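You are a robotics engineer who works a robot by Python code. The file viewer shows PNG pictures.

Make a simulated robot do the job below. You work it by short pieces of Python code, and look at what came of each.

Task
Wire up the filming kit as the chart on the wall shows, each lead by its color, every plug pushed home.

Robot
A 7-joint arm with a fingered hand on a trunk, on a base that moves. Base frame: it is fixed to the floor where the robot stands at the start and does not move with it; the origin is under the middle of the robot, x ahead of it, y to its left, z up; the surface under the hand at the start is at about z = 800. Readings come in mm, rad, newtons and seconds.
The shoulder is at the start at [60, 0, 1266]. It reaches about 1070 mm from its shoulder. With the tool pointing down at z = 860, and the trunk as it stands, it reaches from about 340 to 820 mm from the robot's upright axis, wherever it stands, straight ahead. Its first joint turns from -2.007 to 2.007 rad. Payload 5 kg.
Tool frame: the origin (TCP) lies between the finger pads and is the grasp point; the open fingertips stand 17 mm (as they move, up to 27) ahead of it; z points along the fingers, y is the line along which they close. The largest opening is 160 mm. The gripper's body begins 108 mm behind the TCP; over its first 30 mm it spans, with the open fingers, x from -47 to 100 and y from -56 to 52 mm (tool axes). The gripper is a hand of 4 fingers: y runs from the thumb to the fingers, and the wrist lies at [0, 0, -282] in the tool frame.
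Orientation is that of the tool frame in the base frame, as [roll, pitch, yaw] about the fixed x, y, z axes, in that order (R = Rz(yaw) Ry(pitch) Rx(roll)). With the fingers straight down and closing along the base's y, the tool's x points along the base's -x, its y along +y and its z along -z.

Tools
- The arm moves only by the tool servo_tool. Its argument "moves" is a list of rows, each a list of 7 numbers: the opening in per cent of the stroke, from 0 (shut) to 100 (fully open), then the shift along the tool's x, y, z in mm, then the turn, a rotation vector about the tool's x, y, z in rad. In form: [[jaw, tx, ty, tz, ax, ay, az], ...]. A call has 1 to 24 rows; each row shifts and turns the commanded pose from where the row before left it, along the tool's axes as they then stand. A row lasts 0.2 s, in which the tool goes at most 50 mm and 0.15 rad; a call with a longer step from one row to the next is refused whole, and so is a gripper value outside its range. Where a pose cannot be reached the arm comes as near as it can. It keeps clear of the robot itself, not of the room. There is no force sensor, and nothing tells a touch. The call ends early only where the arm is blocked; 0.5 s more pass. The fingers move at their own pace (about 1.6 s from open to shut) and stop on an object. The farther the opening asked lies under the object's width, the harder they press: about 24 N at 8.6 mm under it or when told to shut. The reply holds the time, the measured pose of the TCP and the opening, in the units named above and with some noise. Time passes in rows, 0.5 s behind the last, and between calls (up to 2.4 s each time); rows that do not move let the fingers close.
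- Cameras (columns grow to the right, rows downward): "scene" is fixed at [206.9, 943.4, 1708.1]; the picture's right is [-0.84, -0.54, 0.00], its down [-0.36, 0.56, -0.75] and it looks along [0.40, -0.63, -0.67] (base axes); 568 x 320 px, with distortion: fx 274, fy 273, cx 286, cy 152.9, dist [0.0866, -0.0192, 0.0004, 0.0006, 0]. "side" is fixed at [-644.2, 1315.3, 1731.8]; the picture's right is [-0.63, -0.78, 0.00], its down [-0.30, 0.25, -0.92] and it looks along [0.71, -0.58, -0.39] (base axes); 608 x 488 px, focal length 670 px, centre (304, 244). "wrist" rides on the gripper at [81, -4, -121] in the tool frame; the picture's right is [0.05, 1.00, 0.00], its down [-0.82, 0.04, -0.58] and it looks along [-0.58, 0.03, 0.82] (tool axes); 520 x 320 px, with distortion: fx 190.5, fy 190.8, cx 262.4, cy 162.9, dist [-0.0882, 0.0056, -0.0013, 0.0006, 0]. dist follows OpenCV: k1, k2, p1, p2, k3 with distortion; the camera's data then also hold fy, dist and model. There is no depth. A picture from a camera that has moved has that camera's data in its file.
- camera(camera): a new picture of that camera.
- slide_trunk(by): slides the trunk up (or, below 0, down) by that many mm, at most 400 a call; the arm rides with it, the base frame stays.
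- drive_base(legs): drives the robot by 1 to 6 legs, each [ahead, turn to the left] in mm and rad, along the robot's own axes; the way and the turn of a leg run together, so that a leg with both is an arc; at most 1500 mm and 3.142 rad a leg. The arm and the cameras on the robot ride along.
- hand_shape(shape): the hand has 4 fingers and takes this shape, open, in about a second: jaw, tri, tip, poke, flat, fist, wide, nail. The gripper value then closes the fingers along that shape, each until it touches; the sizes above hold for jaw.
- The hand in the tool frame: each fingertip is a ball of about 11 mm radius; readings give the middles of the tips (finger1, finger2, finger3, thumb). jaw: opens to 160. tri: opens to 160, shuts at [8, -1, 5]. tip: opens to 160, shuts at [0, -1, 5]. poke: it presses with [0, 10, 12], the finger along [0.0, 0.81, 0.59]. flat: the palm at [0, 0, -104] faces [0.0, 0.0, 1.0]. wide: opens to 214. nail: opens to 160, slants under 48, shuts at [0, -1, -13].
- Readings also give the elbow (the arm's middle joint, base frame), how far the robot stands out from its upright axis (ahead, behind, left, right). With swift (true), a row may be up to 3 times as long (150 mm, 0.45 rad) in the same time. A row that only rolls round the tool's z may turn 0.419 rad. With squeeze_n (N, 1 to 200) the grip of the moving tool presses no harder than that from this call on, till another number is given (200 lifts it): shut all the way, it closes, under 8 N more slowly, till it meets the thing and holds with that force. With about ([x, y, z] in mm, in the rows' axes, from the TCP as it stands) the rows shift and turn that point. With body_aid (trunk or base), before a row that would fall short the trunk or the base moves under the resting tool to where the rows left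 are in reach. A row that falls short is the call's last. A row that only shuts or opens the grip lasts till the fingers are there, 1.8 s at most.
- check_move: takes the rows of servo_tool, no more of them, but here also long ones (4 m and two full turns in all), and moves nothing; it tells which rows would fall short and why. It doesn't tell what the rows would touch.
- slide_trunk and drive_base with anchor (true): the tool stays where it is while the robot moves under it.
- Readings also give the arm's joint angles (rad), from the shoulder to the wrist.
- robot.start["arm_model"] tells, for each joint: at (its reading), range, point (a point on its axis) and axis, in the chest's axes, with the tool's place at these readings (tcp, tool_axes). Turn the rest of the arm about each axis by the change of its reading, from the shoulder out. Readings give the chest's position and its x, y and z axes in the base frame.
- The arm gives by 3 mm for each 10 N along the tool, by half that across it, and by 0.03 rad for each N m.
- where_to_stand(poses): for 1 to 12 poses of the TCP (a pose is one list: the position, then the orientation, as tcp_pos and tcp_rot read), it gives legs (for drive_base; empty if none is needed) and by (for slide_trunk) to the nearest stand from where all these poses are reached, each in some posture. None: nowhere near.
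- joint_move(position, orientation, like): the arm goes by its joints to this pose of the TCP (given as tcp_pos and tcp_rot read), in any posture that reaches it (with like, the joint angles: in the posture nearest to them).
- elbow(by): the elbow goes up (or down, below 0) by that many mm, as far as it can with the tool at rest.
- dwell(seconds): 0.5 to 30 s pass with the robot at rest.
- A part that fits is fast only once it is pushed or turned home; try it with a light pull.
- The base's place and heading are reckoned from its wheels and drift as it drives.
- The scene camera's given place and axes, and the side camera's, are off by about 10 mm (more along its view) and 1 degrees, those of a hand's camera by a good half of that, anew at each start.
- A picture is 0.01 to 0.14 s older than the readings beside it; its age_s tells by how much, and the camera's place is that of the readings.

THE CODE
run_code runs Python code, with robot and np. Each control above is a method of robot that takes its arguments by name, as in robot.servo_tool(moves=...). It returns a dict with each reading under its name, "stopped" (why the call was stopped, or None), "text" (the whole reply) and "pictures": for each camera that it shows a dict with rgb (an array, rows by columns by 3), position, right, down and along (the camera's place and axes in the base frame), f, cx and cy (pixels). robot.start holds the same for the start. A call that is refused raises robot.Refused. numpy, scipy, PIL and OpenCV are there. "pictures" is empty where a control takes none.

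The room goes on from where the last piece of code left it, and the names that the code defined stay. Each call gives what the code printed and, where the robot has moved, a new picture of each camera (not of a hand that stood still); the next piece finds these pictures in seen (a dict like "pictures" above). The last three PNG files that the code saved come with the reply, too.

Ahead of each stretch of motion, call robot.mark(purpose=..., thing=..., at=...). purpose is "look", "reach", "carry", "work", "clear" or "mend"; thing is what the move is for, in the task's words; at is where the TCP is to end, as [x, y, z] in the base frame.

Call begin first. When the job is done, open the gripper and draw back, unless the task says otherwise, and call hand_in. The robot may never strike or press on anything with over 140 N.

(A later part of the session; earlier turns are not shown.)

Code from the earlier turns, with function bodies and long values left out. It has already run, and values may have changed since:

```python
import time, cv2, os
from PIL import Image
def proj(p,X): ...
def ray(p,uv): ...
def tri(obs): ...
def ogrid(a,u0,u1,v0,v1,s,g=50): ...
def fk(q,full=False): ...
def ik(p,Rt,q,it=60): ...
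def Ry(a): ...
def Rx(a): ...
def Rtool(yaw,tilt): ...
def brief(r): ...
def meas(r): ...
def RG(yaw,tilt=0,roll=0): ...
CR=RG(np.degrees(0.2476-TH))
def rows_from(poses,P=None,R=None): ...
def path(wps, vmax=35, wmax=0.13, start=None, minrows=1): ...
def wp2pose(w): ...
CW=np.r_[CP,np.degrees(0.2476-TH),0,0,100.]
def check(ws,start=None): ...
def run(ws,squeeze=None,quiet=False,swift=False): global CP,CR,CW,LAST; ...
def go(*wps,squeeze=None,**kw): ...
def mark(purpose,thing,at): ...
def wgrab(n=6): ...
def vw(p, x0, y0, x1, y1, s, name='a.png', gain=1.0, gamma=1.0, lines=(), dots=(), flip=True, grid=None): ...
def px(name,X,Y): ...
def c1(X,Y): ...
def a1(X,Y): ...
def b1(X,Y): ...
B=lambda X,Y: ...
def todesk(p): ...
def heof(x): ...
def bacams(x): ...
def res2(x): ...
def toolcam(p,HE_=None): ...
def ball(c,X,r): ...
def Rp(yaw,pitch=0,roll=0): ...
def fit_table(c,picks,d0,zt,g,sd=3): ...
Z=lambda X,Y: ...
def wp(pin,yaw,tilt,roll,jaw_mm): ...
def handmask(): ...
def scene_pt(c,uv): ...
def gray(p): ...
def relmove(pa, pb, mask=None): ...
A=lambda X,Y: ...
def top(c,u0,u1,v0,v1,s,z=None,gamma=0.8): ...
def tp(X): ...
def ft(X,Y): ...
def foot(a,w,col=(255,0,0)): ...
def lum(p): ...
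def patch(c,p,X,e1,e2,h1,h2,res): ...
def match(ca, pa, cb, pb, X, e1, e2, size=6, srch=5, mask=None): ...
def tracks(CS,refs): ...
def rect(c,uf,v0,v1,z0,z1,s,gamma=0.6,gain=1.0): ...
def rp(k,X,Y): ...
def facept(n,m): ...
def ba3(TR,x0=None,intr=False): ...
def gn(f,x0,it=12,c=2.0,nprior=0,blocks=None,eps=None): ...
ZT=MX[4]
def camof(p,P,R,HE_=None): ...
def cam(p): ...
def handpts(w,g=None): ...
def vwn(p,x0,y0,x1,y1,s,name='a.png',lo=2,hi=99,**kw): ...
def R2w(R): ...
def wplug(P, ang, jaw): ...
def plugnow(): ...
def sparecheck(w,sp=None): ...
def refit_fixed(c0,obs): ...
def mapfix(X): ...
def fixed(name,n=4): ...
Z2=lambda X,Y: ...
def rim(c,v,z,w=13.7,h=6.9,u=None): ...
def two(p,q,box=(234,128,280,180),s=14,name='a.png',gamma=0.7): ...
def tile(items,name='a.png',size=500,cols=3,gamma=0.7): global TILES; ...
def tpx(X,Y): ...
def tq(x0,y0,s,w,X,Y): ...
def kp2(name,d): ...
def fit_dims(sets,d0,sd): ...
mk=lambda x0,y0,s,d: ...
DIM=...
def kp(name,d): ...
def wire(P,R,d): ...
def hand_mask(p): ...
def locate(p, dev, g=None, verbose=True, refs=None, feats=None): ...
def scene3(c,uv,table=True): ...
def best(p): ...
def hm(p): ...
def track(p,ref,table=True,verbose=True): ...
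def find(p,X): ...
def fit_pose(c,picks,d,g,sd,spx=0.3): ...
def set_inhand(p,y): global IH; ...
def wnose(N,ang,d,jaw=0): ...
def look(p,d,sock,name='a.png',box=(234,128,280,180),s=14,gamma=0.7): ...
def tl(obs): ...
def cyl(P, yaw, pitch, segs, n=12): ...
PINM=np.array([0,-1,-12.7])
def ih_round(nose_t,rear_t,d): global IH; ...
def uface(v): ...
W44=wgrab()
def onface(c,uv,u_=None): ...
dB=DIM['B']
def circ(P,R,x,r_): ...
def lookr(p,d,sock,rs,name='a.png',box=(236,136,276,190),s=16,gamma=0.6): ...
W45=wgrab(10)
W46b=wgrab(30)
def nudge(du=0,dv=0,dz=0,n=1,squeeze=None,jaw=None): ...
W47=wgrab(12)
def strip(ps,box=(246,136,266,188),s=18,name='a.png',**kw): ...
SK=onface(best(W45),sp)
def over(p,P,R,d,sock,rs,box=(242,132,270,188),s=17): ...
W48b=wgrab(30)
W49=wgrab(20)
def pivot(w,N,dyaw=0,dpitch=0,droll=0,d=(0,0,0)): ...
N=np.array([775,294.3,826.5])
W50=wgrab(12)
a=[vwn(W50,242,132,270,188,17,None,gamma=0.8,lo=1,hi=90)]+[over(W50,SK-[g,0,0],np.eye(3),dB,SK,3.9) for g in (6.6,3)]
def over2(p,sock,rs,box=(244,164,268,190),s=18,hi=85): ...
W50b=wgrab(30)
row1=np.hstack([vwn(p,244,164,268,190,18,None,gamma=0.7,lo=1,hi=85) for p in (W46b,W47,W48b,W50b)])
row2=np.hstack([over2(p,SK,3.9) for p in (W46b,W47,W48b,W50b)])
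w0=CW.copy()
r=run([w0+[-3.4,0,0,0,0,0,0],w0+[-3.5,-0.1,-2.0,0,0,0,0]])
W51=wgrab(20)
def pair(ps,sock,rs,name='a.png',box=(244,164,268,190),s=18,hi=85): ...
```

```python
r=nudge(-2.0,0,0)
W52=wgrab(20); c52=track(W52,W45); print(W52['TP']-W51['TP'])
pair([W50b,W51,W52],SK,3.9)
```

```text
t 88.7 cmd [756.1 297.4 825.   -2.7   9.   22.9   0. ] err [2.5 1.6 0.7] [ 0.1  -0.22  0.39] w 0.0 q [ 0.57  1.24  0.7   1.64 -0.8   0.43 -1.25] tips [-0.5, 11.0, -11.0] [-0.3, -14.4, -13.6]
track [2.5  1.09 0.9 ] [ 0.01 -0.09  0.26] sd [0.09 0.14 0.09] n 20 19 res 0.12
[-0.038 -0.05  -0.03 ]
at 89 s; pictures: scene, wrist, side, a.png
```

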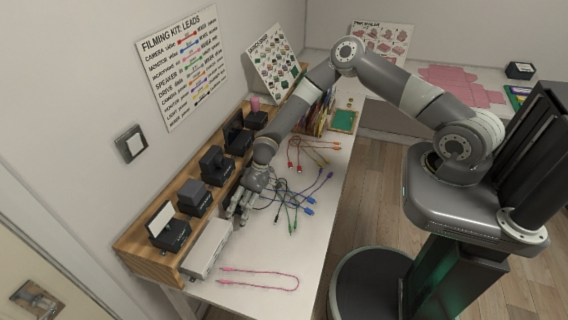

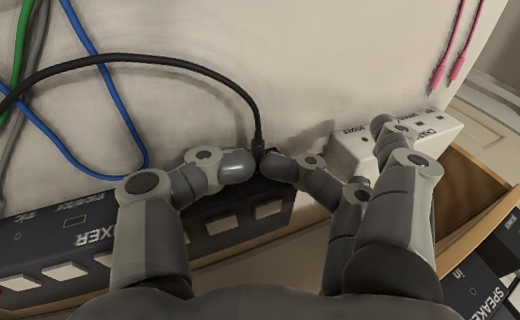

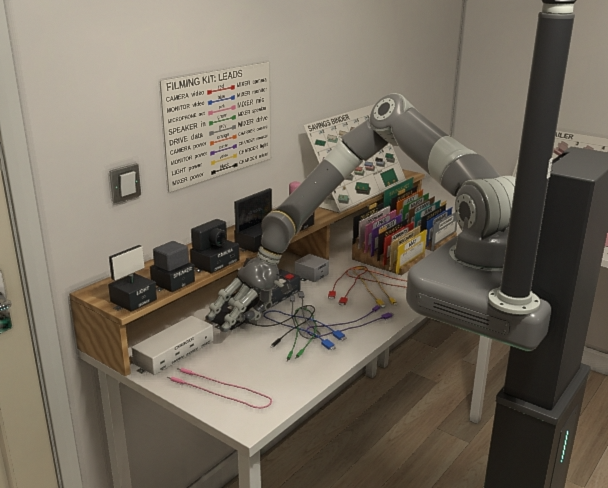

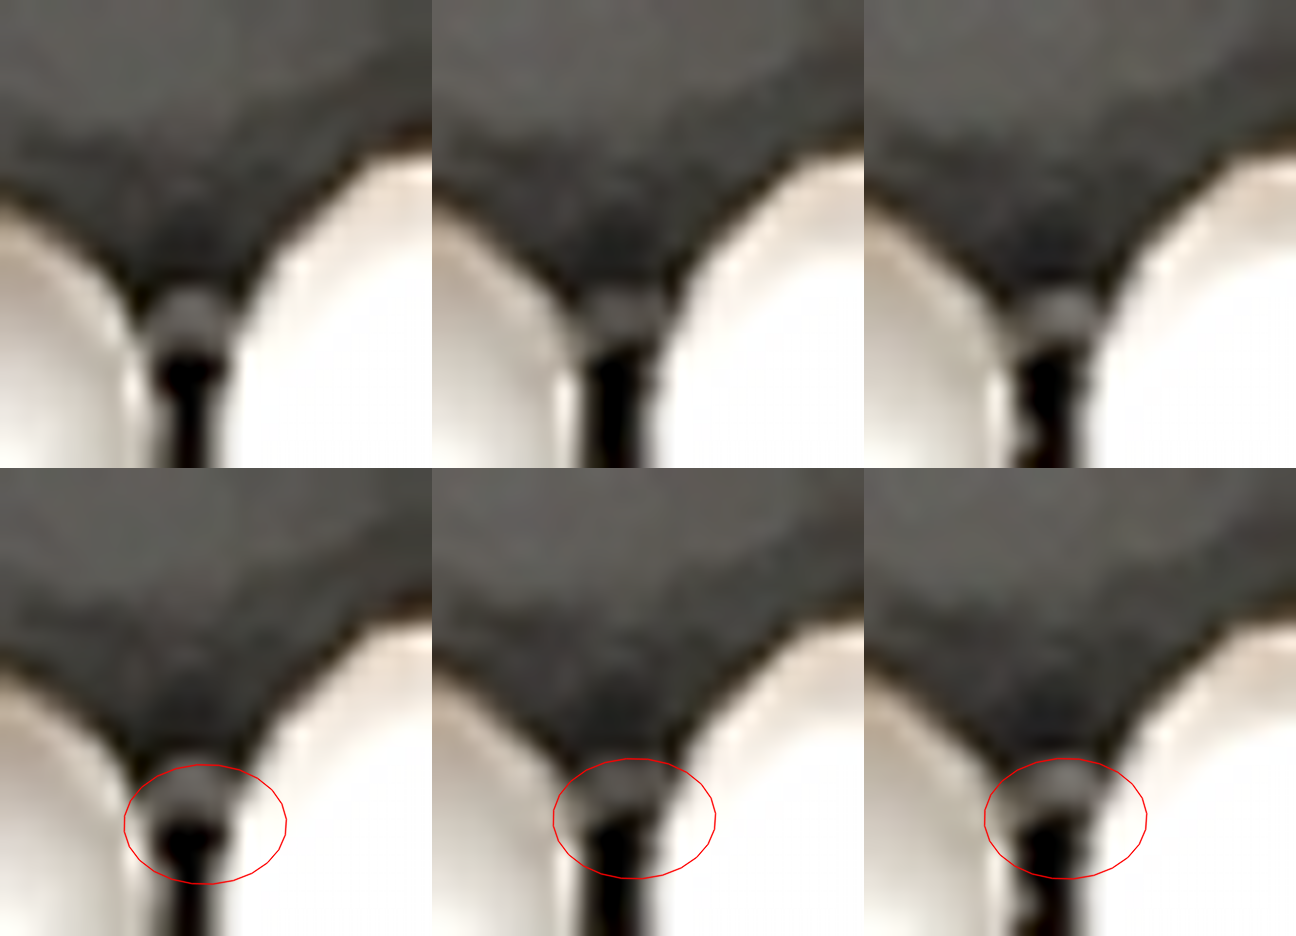

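```python
mark('clear','black plug in MIXER power',[700,300,860])
w0=CW.copy()+[2.3,0.8,0.7,0,0,0,0]; w1=w0.copy(); w1[6]=20/1.6
run([w0,w1],squeeze=200)
PIN=PINM.copy()
wa=w1+np.r_[CR@[6,0,-24],0,0,0,0]
ws=path([wa,wp([705,285,868],25,15,14,20),wp([672,280,866],55,15,9,20)],vmax=30); print(check(ws)[:100])
r=run(ws)
W53=wgrab(12); c=best(W53)
vw(W53,0,0,520,320,2.5,'c.png',gamma=0.7)
S=fixed('scene',12); D=fixed('side',12)
vwn(D,205,295,275,355,16,'b.png',flip=False,gamma=0.6,lines=[(proj(D,circ(SK+[0,2,-1],np.eye(3),x,5)),(0,255,0)) for x in (0,-27)])
q=proj(c,SK); print(q); vwn(W53,q[0]-25,q[1]-30,q[0]+45,q[1]+20,18,'a.png',gamma=0.5,hi=80,lines=[(proj(c,circ(SK,np.eye(3),x,5)),(0,255,0)) for x in (0,-27)]);
```

```text
t 90.4 cmd [758.4 298.2 825.7  -2.7   9.   22.9  12.5] err [ 0.4 -0.4 -0.7] [0.01 0.02 0.26] w 20.2 q [ 0.56  1.24  0.7   1.64 -0.8   0.43 -1.25] tips [0.6, 20.8, -12.6] [0.1, -23.2, -14.3]
every row is in reach
fingertips at the last pose, as now bent (base frame): [[468.0, 445.0, 875.0],
t 93.1 cmd [671.5 284.4 854.   55.   15.    9.   12.5] err [1.  0.3 0.3] [ 0.24 -0.11 -0.07] w 20.1 q [ 0.67  1.16  0.81  1.84 -1.08  0.62 -2.06] tips [0.6, 20.8, -12.6] [0.1, -23.2, -14.3]
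[187.249 181.038]
at 93 s; pictures: scene, wrist, side, c.png, b.png, a.png
```

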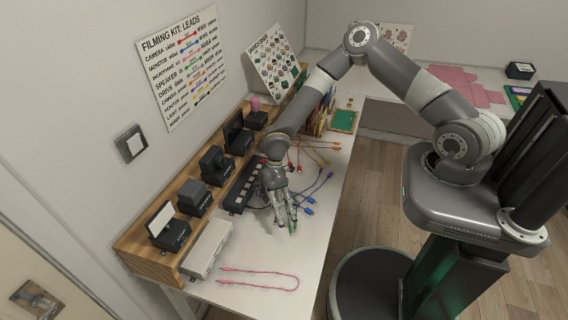

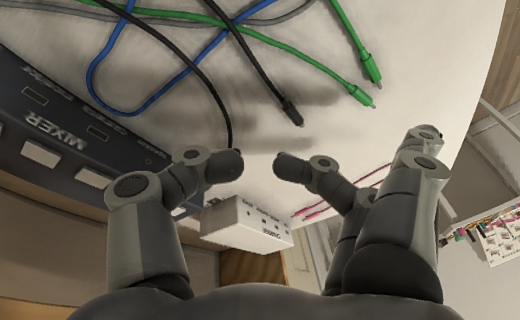

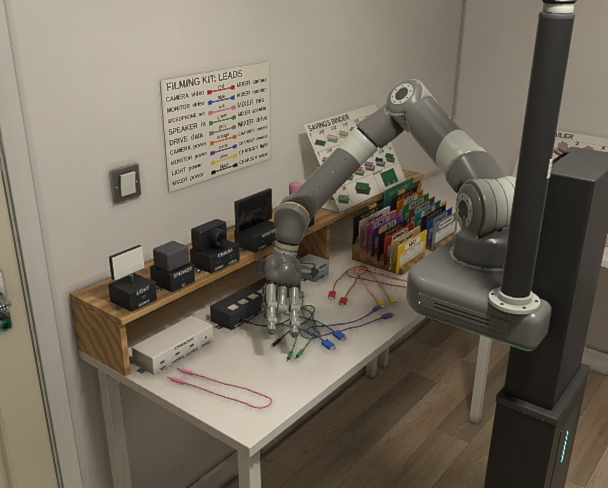

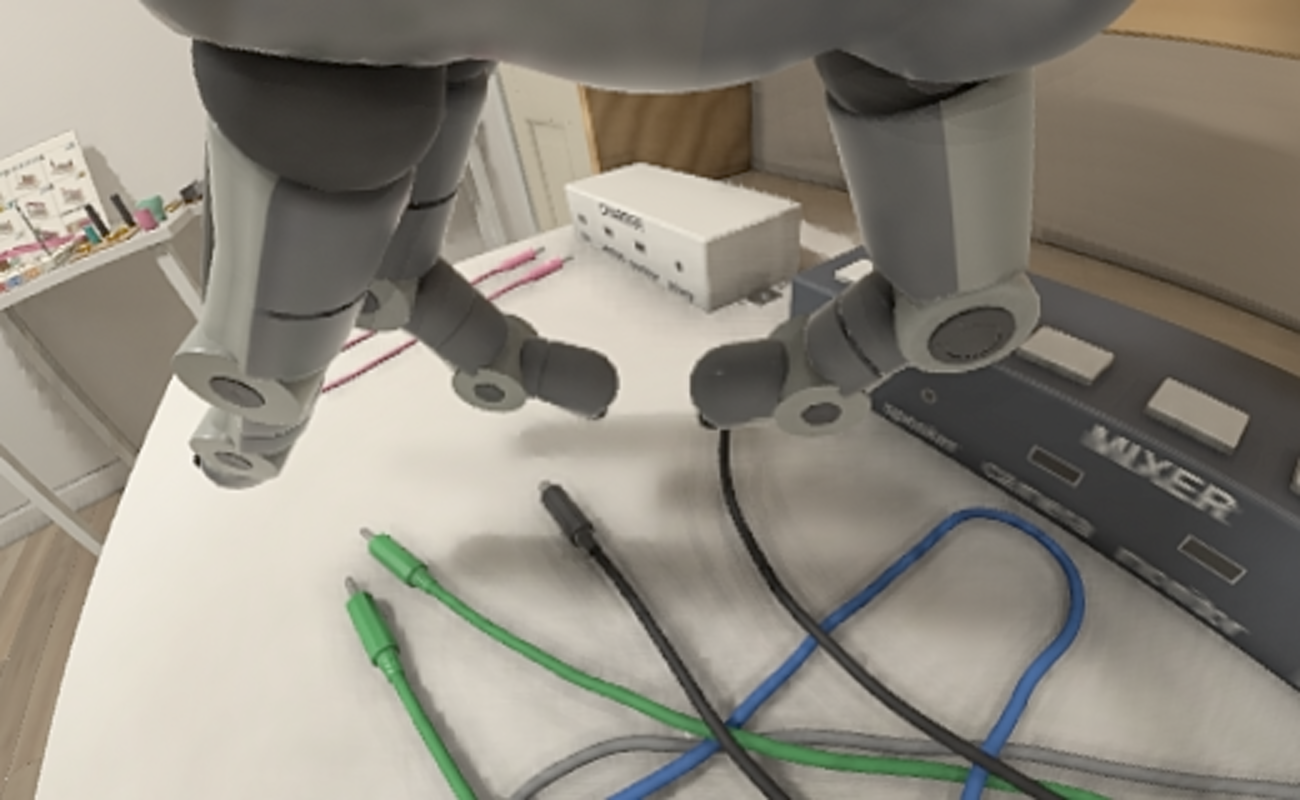

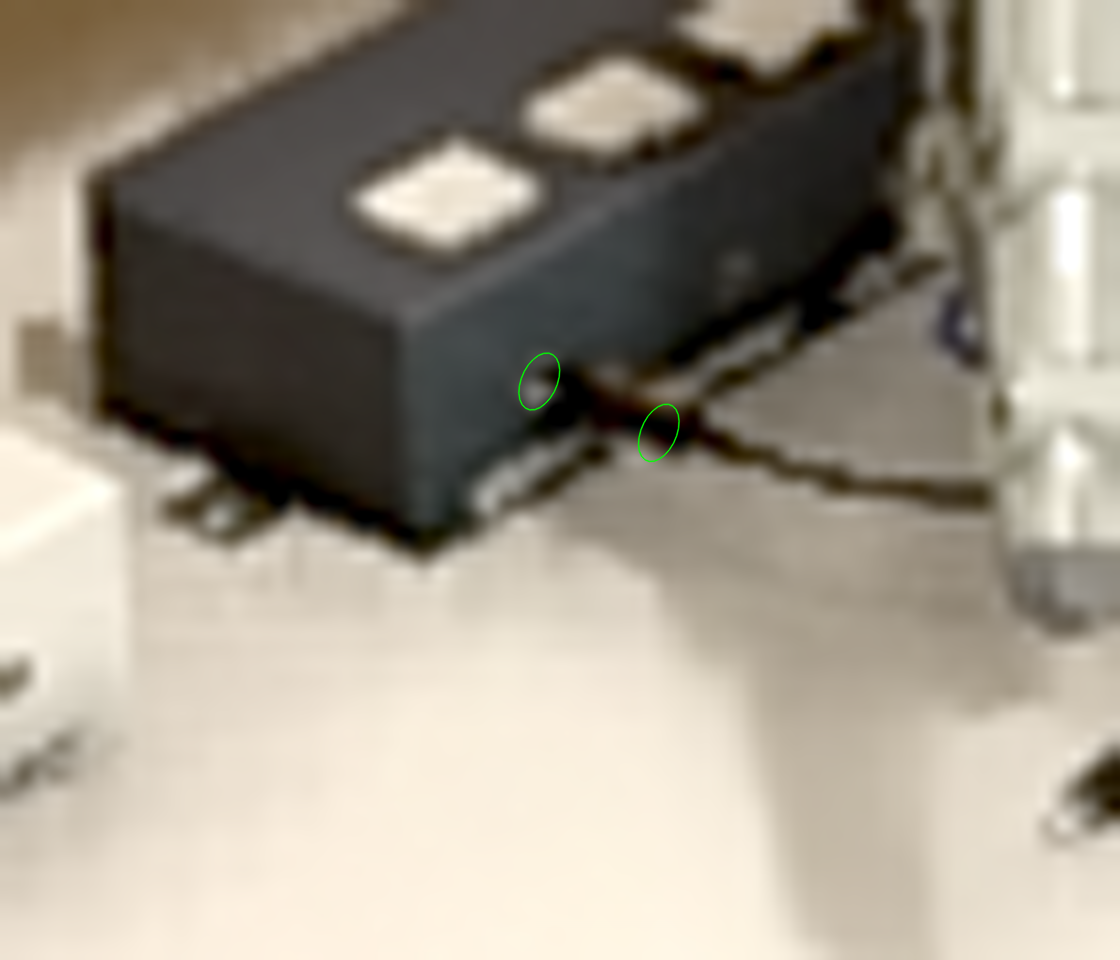

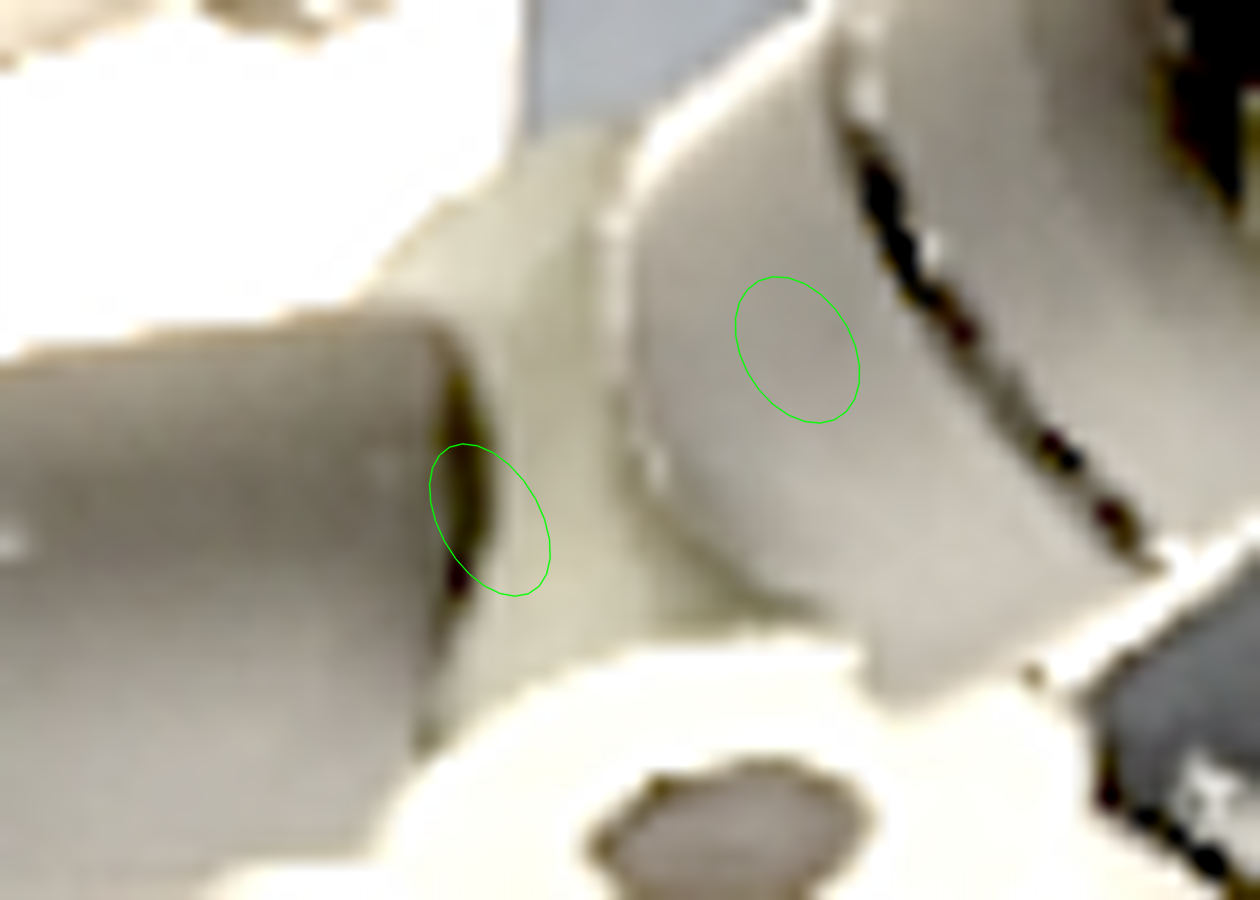

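```python
Image.fromarray(top(c,520,720,220,370,6,z=ZT+5)).save('b.png')
vwn(W53,275,90,315,135,22,'a.png',gamma=0.7);
```

```text
at 93 s; pictures: b.png, a.png
```

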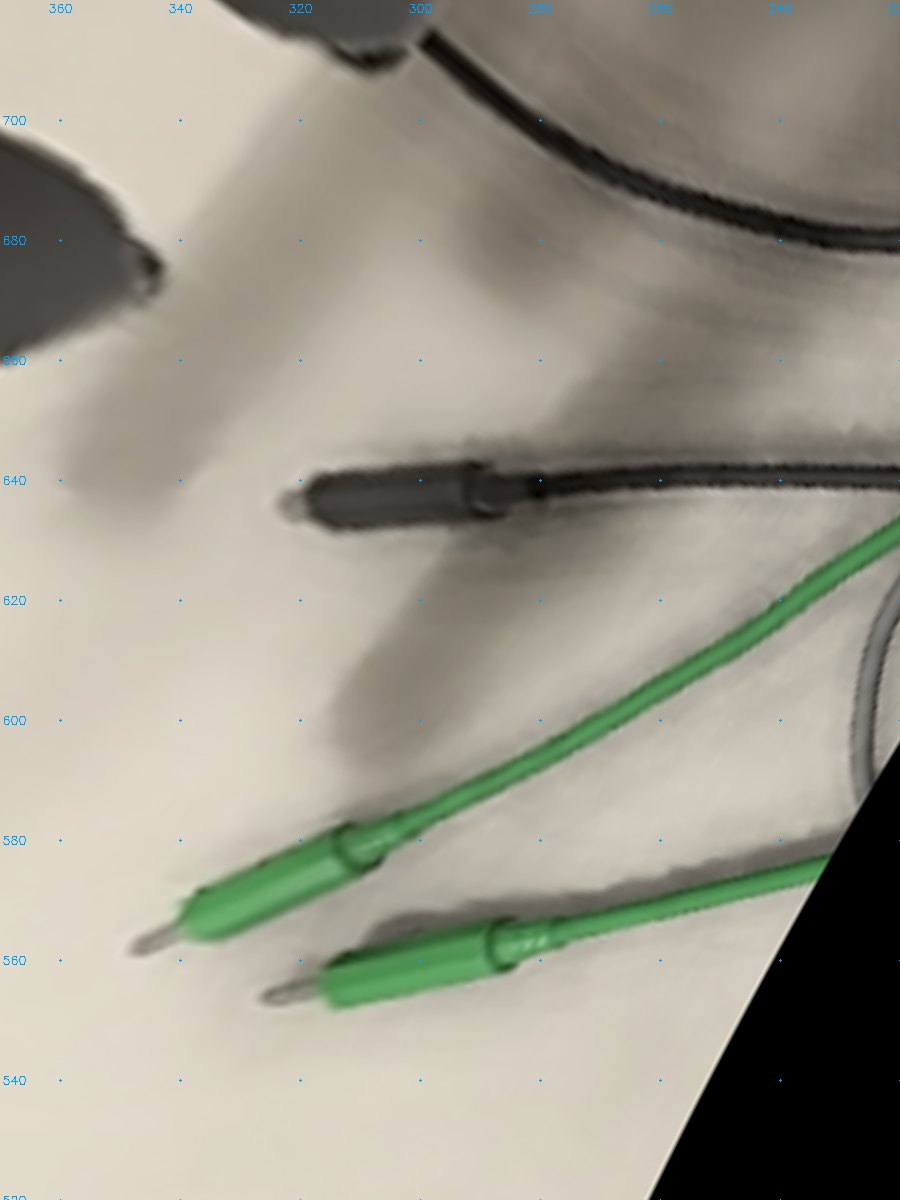

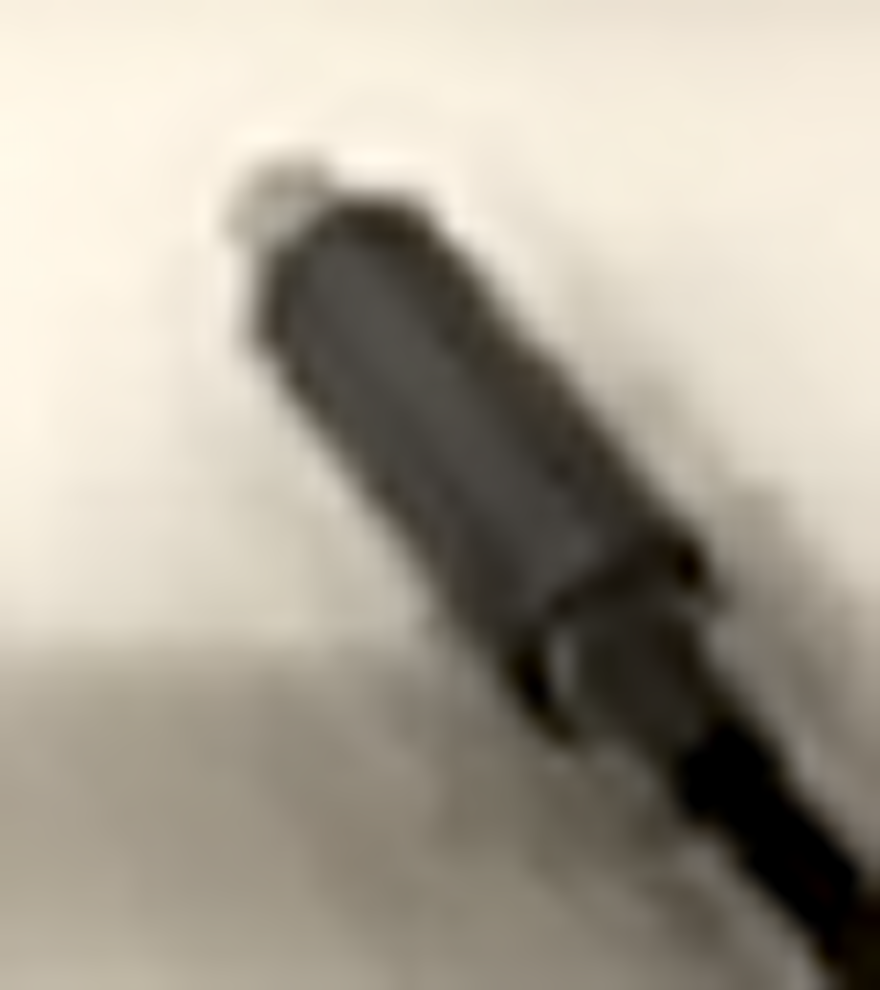

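```python
def camw(w):
    P,R,j=wp2pose(w); return camof(W53,P,R)
img=np.clip(W53['img'],0,255).astype(np.uint8).copy(); img=cv2.resize(img,None,fx=2.5,fy=2.5)
for i,w in enumerate([wp([638,297,850],85,15,7,20),wp([638,297,830],90,15,7,20),wp([638,297,816],93,15,5,20),wp([640,320,850],70,15,7,20),wp([650,310,860],75,10,7,20)]):
    q=proj(camw(w),[SK,SK-[30,0,0]])*2.5; cv2.line(img,tuple(q[0].astype(int)),tuple(q[1].astype(int)),(255,0,0),2); cv2.putText(img,str(i),tuple(q[0].astype(int)),0,0.7,(255,255,0),2)
Image.fromarray(img).save('a.png')
```

```text
at 93 s; pictures: a.png
```

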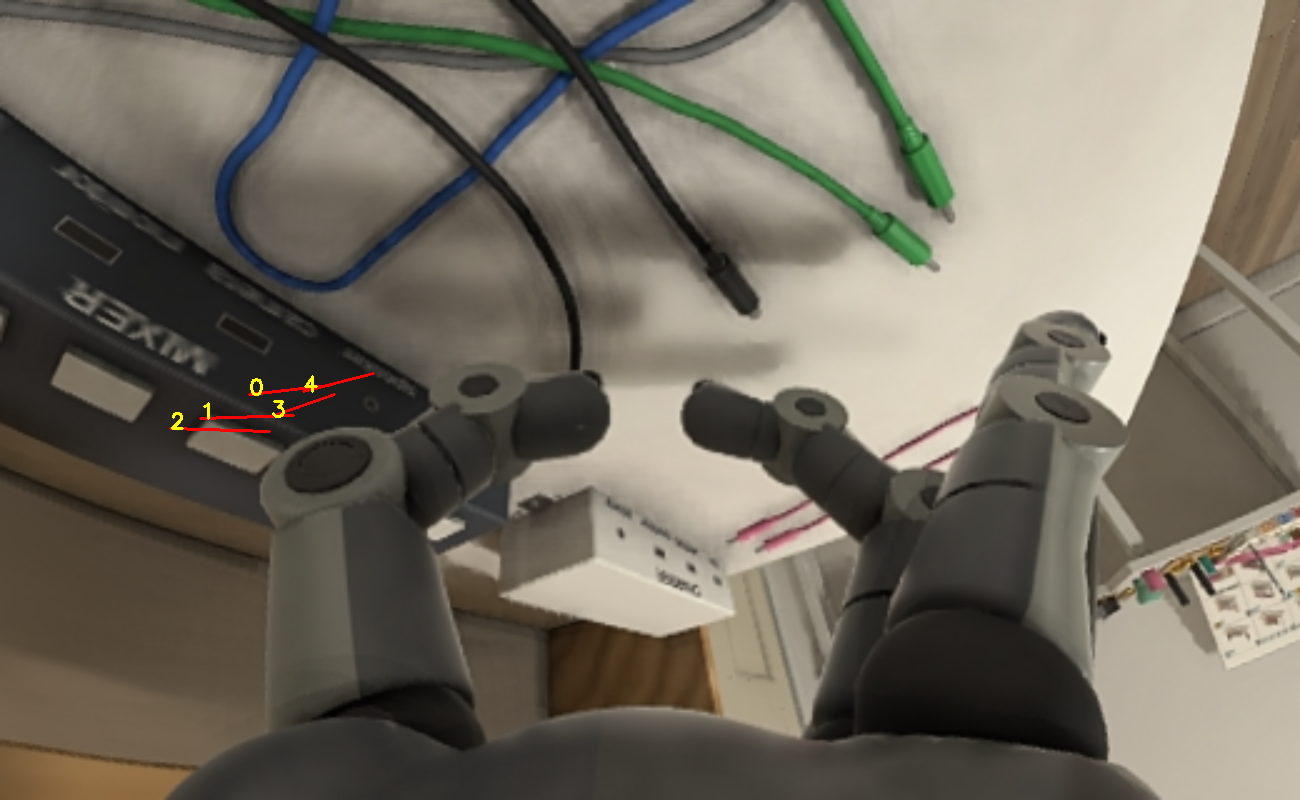

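```python
mark('reach','second black lead plug',[637,299,803])
ws=path([wp([641,294,842],85,13,7,20),wp([638,296,826],92,12,5.5,19),wp([638,296,816.2],93,12,5,19)],vmax=25); print(check(ws)[:100])
r=run(ws)
W54=wgrab(20); c=best(W54)
q=proj(c,SK); print(q); 
a=vwn(W54,q[0]-15,q[1]-20,q[0]+50,q[1]+15,20,'a.png',gamma=0.5,hi=80); b=vwn(W54,q[0]-15,q[1]-20,q[0]+50,q[1]+15,20,None,gamma=0.5,hi=80,lines=[(proj(c,circ(SK,np.eye(3),x,5)),(0,255,0)) for x in (0,-25.5)])
Image.fromarray(np.vstack([a,b])).save('a.png')
vwn(W54,215,120,315,195,12,'b.png',gamma=0.7);
```

```text
every row is in reach
fingertips at the last pose, as now bent (base frame): [[446.0, 373.0, 818.0],
t 94.9 cmd [635.8 298.5 803.9  93.   12.    5.   11.9] err [0.2 1.6 0.8] [0.19 0.14 0.14] w 18.8 q [ 0.58  1.26  0.79  1.79 -1.24  0.78 -2.62] tips [-0.1, 19.5, -12.3] [0.1, -22.0, -13.8]
[ 67.976 169.682]
at 95 s; pictures: scene, wrist, side, a.png, b.png
```

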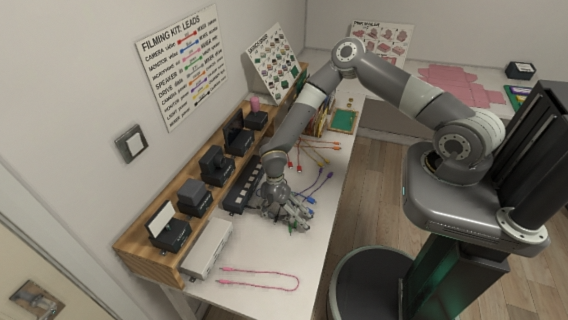

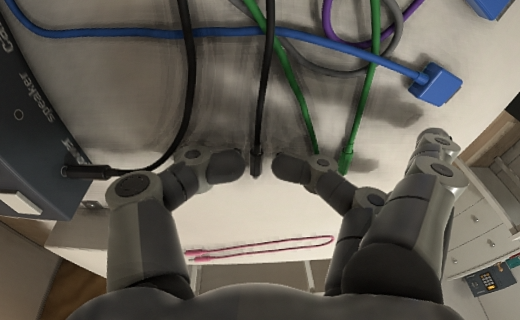

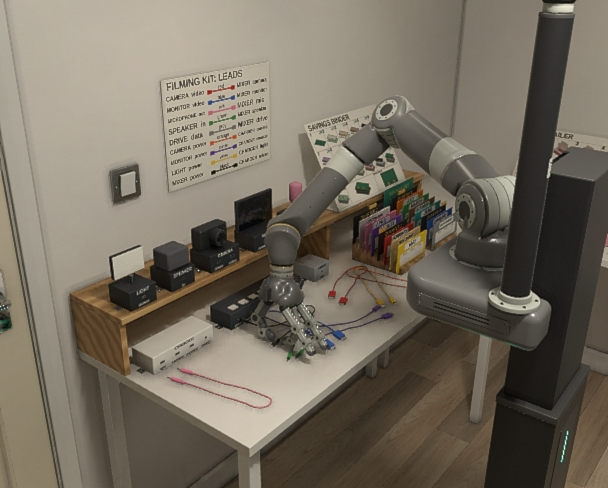

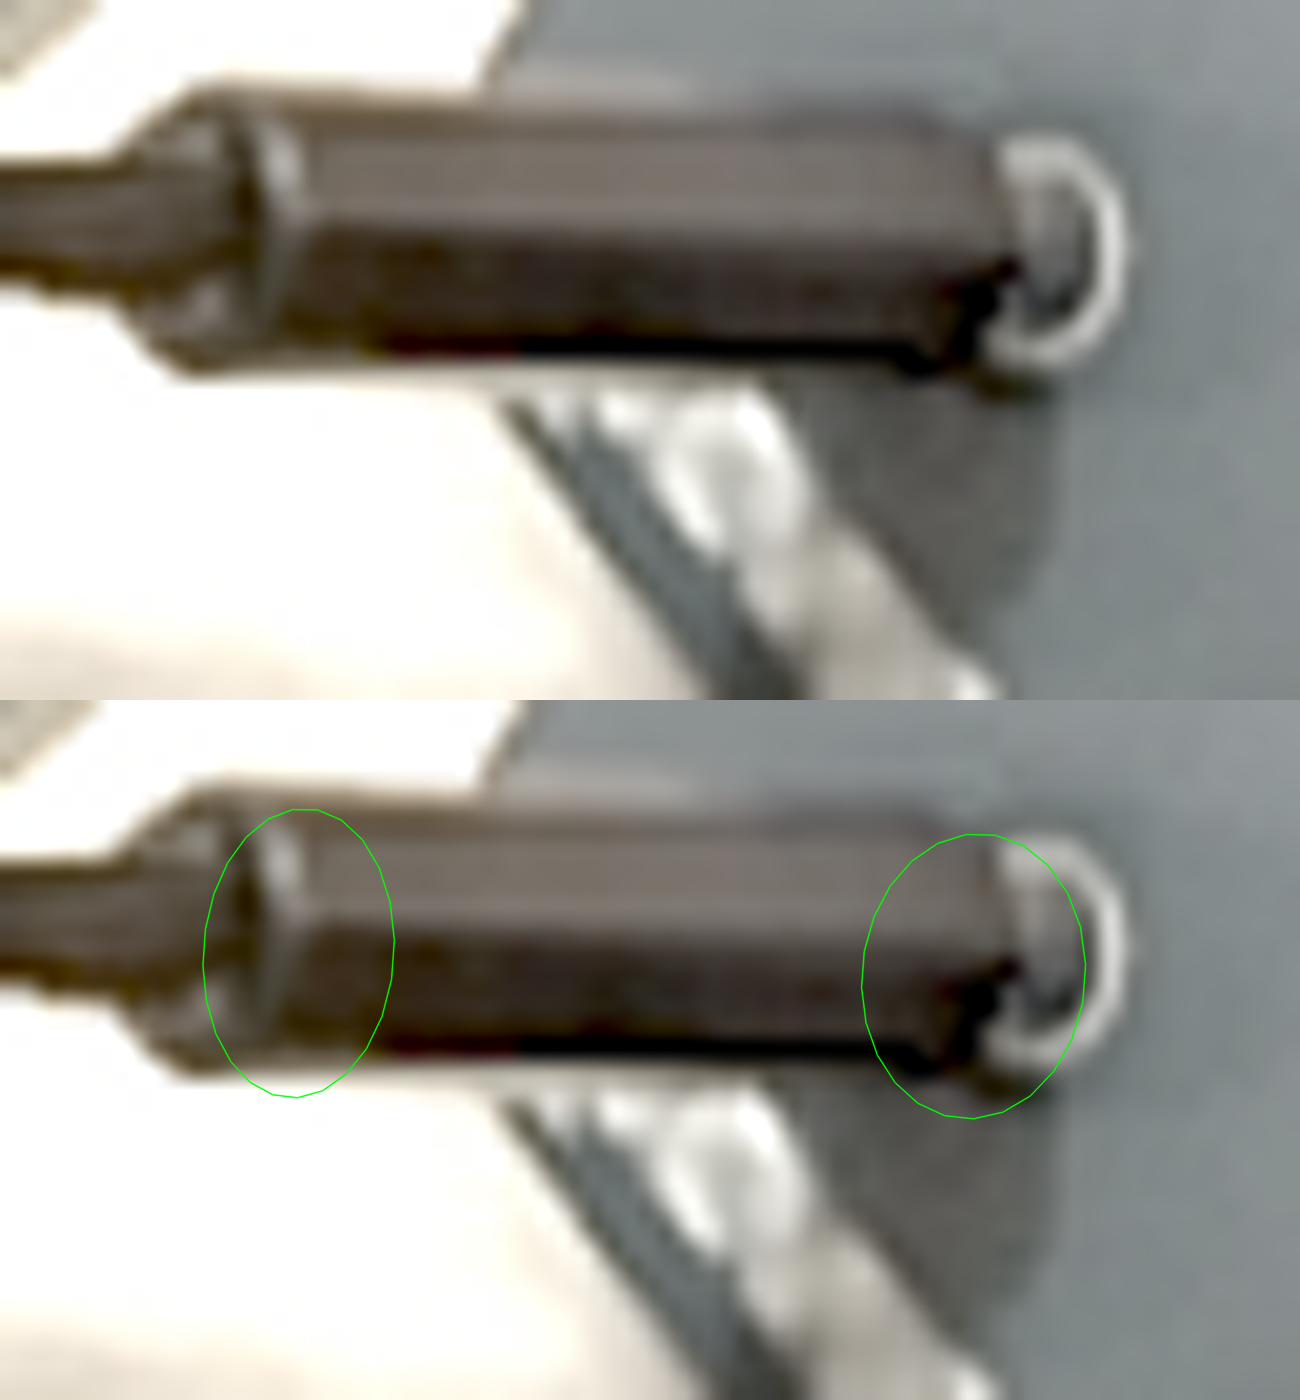

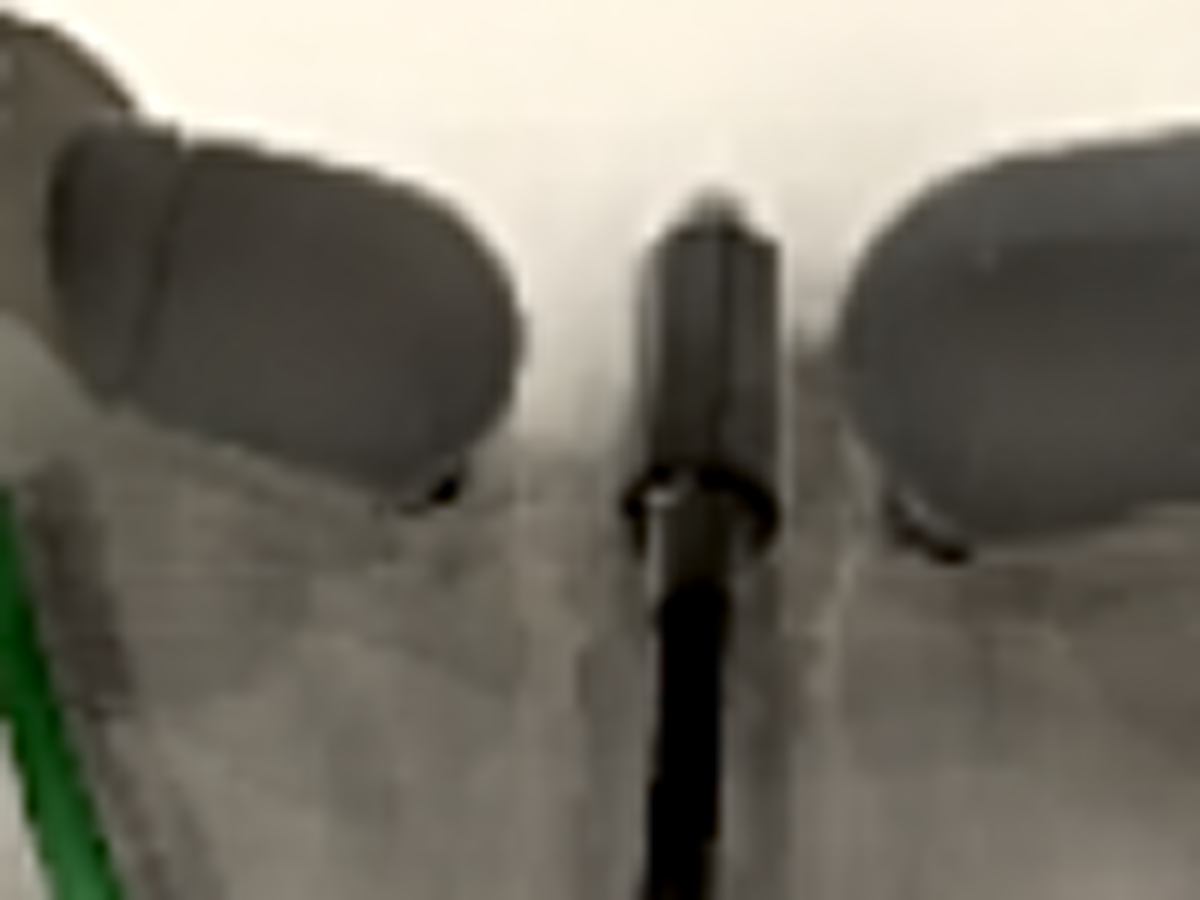

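```python
w0=wp([638,296,814.7],93,12,4.5,19); w1=w0.copy(); w1[6]=0
run([w0,w1],squeeze=5)
mark('carry','second black plug to CHARGER mixer',[735,420,826])
ws=[wp([638,296.5,815+dz],93,12,ro,0) for dz,ro in [(5,5.5),(13,7),(22,9),(27,10)]]
r=run(ws,squeeze=24)
W55=wgrab(12); c=best(W55); print(r['fingertips'])
vwn(W55,235,130,285,190,17,'a.png',gamma=0.7)
D=fixed('side',8); vw(D,255,300,315,355,18,'c.png',flip=False,gamma=0.8)
S=fixed('scene',8); vw(S,250,190,300,235,20,'b.png',flip=False,gamma=0.8);
```

```text
t 96.5 cmd [635.9 298.5 802.4  93.   12.    4.5   0. ] err [-0.9  2.5  1. ] [ 0.18  0.19 -0.01] w 2.4 q [ 0.59  1.26  0.79  1.8  -1.25  0.76 -2.61] tips [0.2, 10.5, -11.4] [0.0, -15.9, -13.8]
t 97.8 cmd [634.7 299.  829.9  93.   12.   10.    0. ] err [ 1.6 -0.5 -0.8] [-0.13 -0.1  -0.  ] w 0.4 q [ 0.58  1.25  0.83  1.74 -1.17  0.93 -2.74] tips [-0.8, 10.8, -9.9] [-1.0, -15.2, -13.2]
[[29.7, 102.2, 0.1], [-0.8, 10.8, -9.9], [-30.3, 103.3, 1.6], [-1.0, -15.2, -13.2]]
at 98 s; pictures: scene, wrist, side, a.png, c.png, b.png
```

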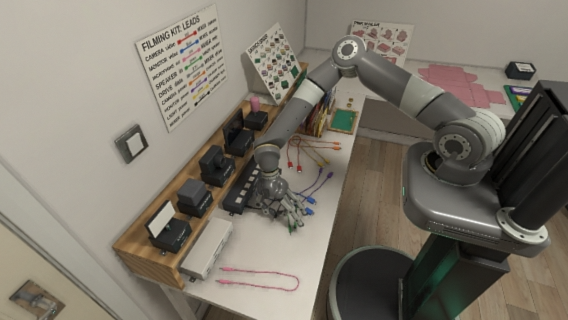

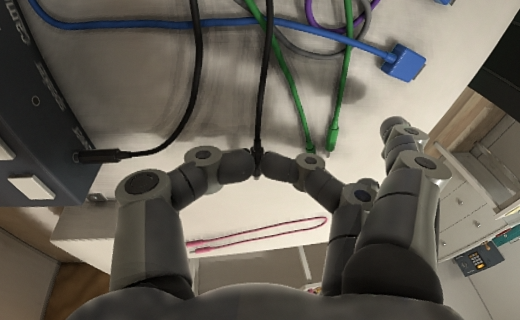

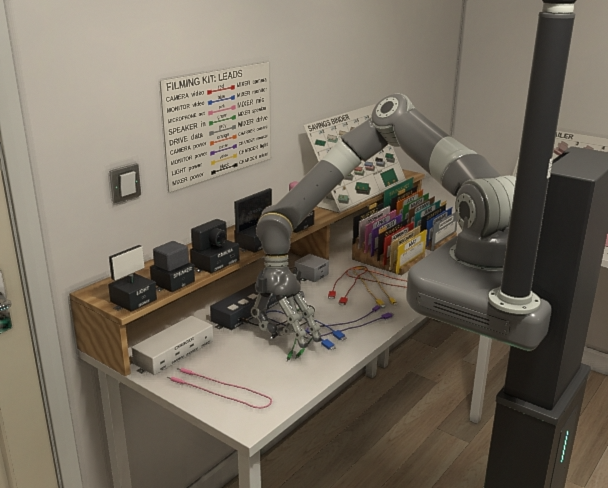

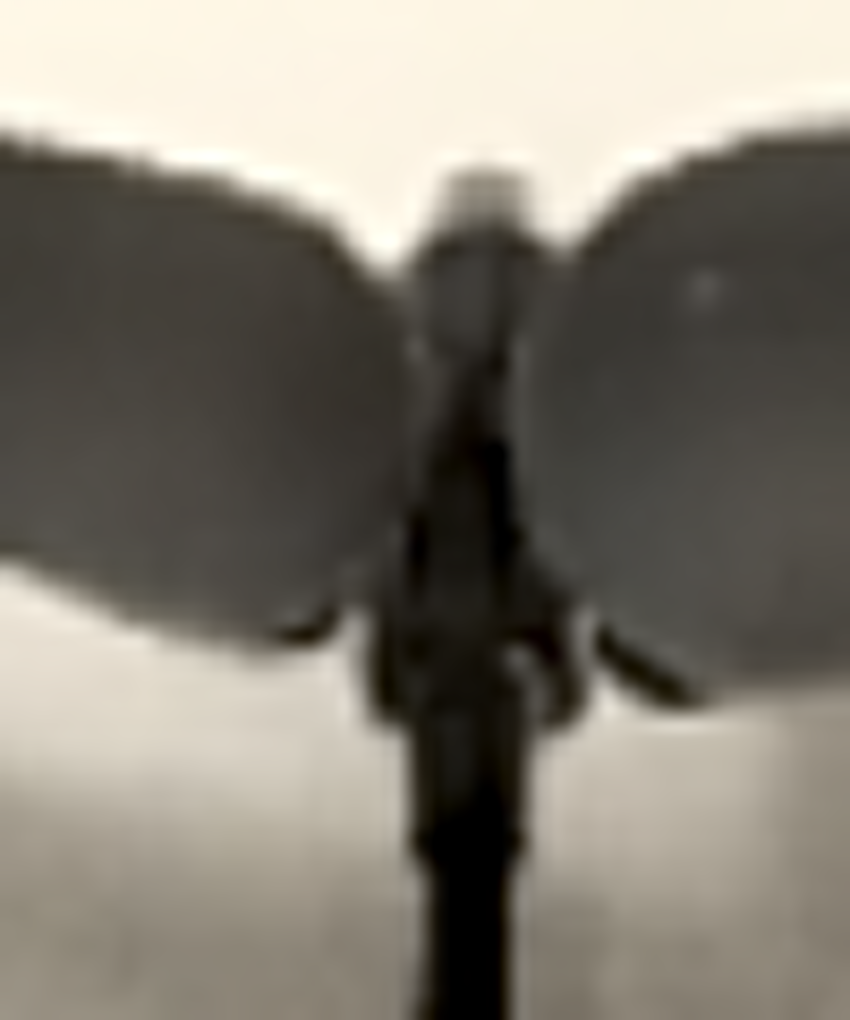

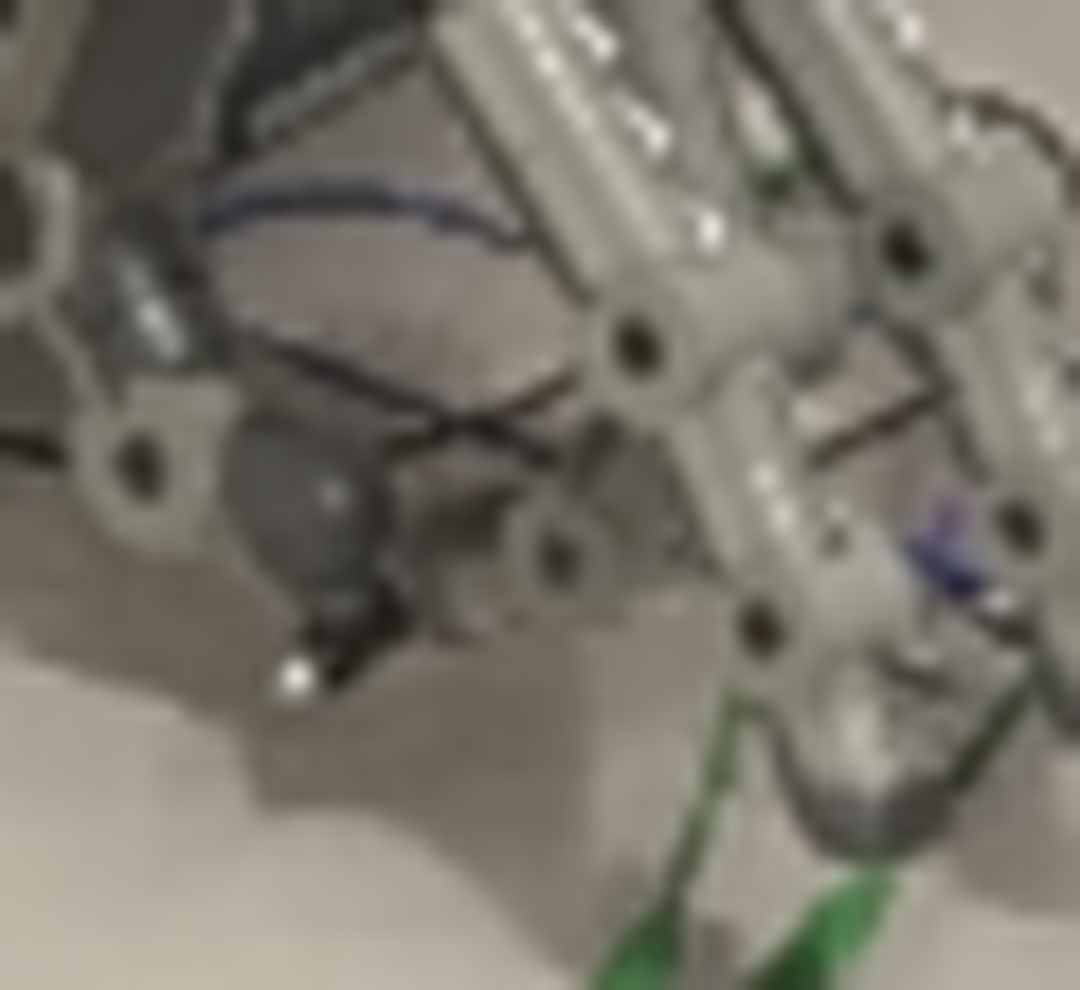

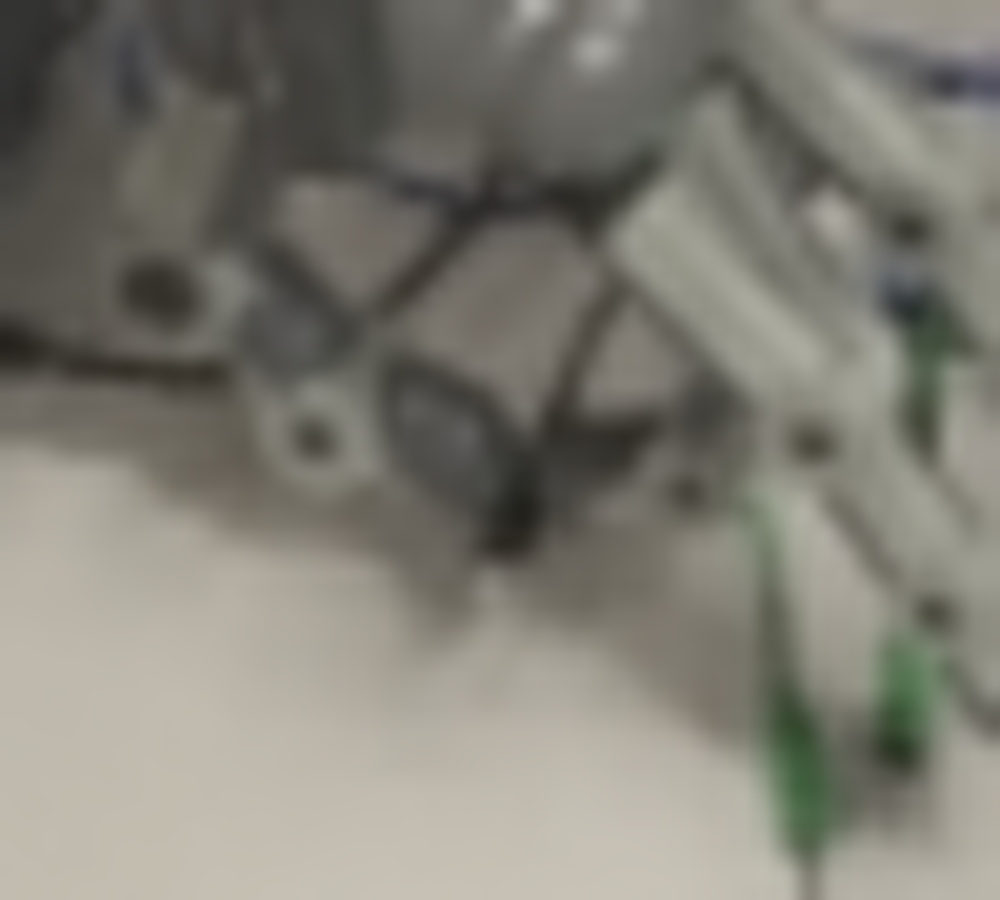

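```python
DIM['B']=dB=np.array([26.3,10,10,7.7,5.5,5.5,1,0.5])
def round_fit(p,nose_uv,rear_uv,L,others):
    c=best(p); X,e=tri([(c,nose_uv)]+others)
    rr=ray(c,nose_uv); X=c['position']+rr*((X-c['position'])@rr)
    rr=ray(c,rear_uv); t=np.linspace(100,200,2001); Y=c['position']+t[:,None]*rr; d=np.linalg.norm(Y-X,axis=1); i=np.argmin(np.abs(d-L)+(t>t[np.argmin(d)])*100)
    n,r_=p['TR'].T@(X-p['TP']),p['TR'].T@(Y[i]-p['TP']); ax=(n-r_)/L
    print('nose',n.round(1),'rear',r_.round(1),'z at x=0',(r_+ax*(-r_[0]/ax[0]))[2].round(1),'tilt',np.degrees(np.arcsin(ax[2])).round(1),'yaw',np.degrees(np.arcsin(ax[1])).round(1),e)
    return n,r_
n,r_=round_fit(W55,px('a',483,204),px('a',474,690),35,[(D,px('c',295,677)),(S,px('b',490,600))])
round_fit(W55,px('a',483,204),px('a',474,690),35,[(D,px('c',295,677))])
for o in [((D,px('c',557,558)),(S,px('b',686,490))),((D,px('c',141,466)),(S,px('b',314,438)))]:
    X,e=tri(list(o)); print((W55['TR'].T@(X-W55['TP'])).round(1))
print(onface(best(W44),np.array([0,0.]))*0, onface(best(W53),px('c',0,0))*0)
vw(W53,230,195,300,240,16,'d.png',gamma=1.0);
```

```text
nose [-25.2  -1.9   3.2] rear [ 9.1 -2.7 -3.7] z at x=0 -1.9 tilt 11.3 yaw 1.3 [array([0.8, 0.3]), array([-0.1,  0.4]), array([-0.2, -0.3])]
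nose [-24.4  -1.9   2.2] rear [ 9.8 -2.7 -4.9] z at x=0 -2.9 tilt 11.7 yaw 1.3 [array([ 0.1, -0.1]), array([-0., -0.])]
[-15.   37.8 -19. ]
[-15.9 -36.1 -21.2]
[0. 0. 0.] [0. 0. 0.]
at 98 s; pictures: d.png
```

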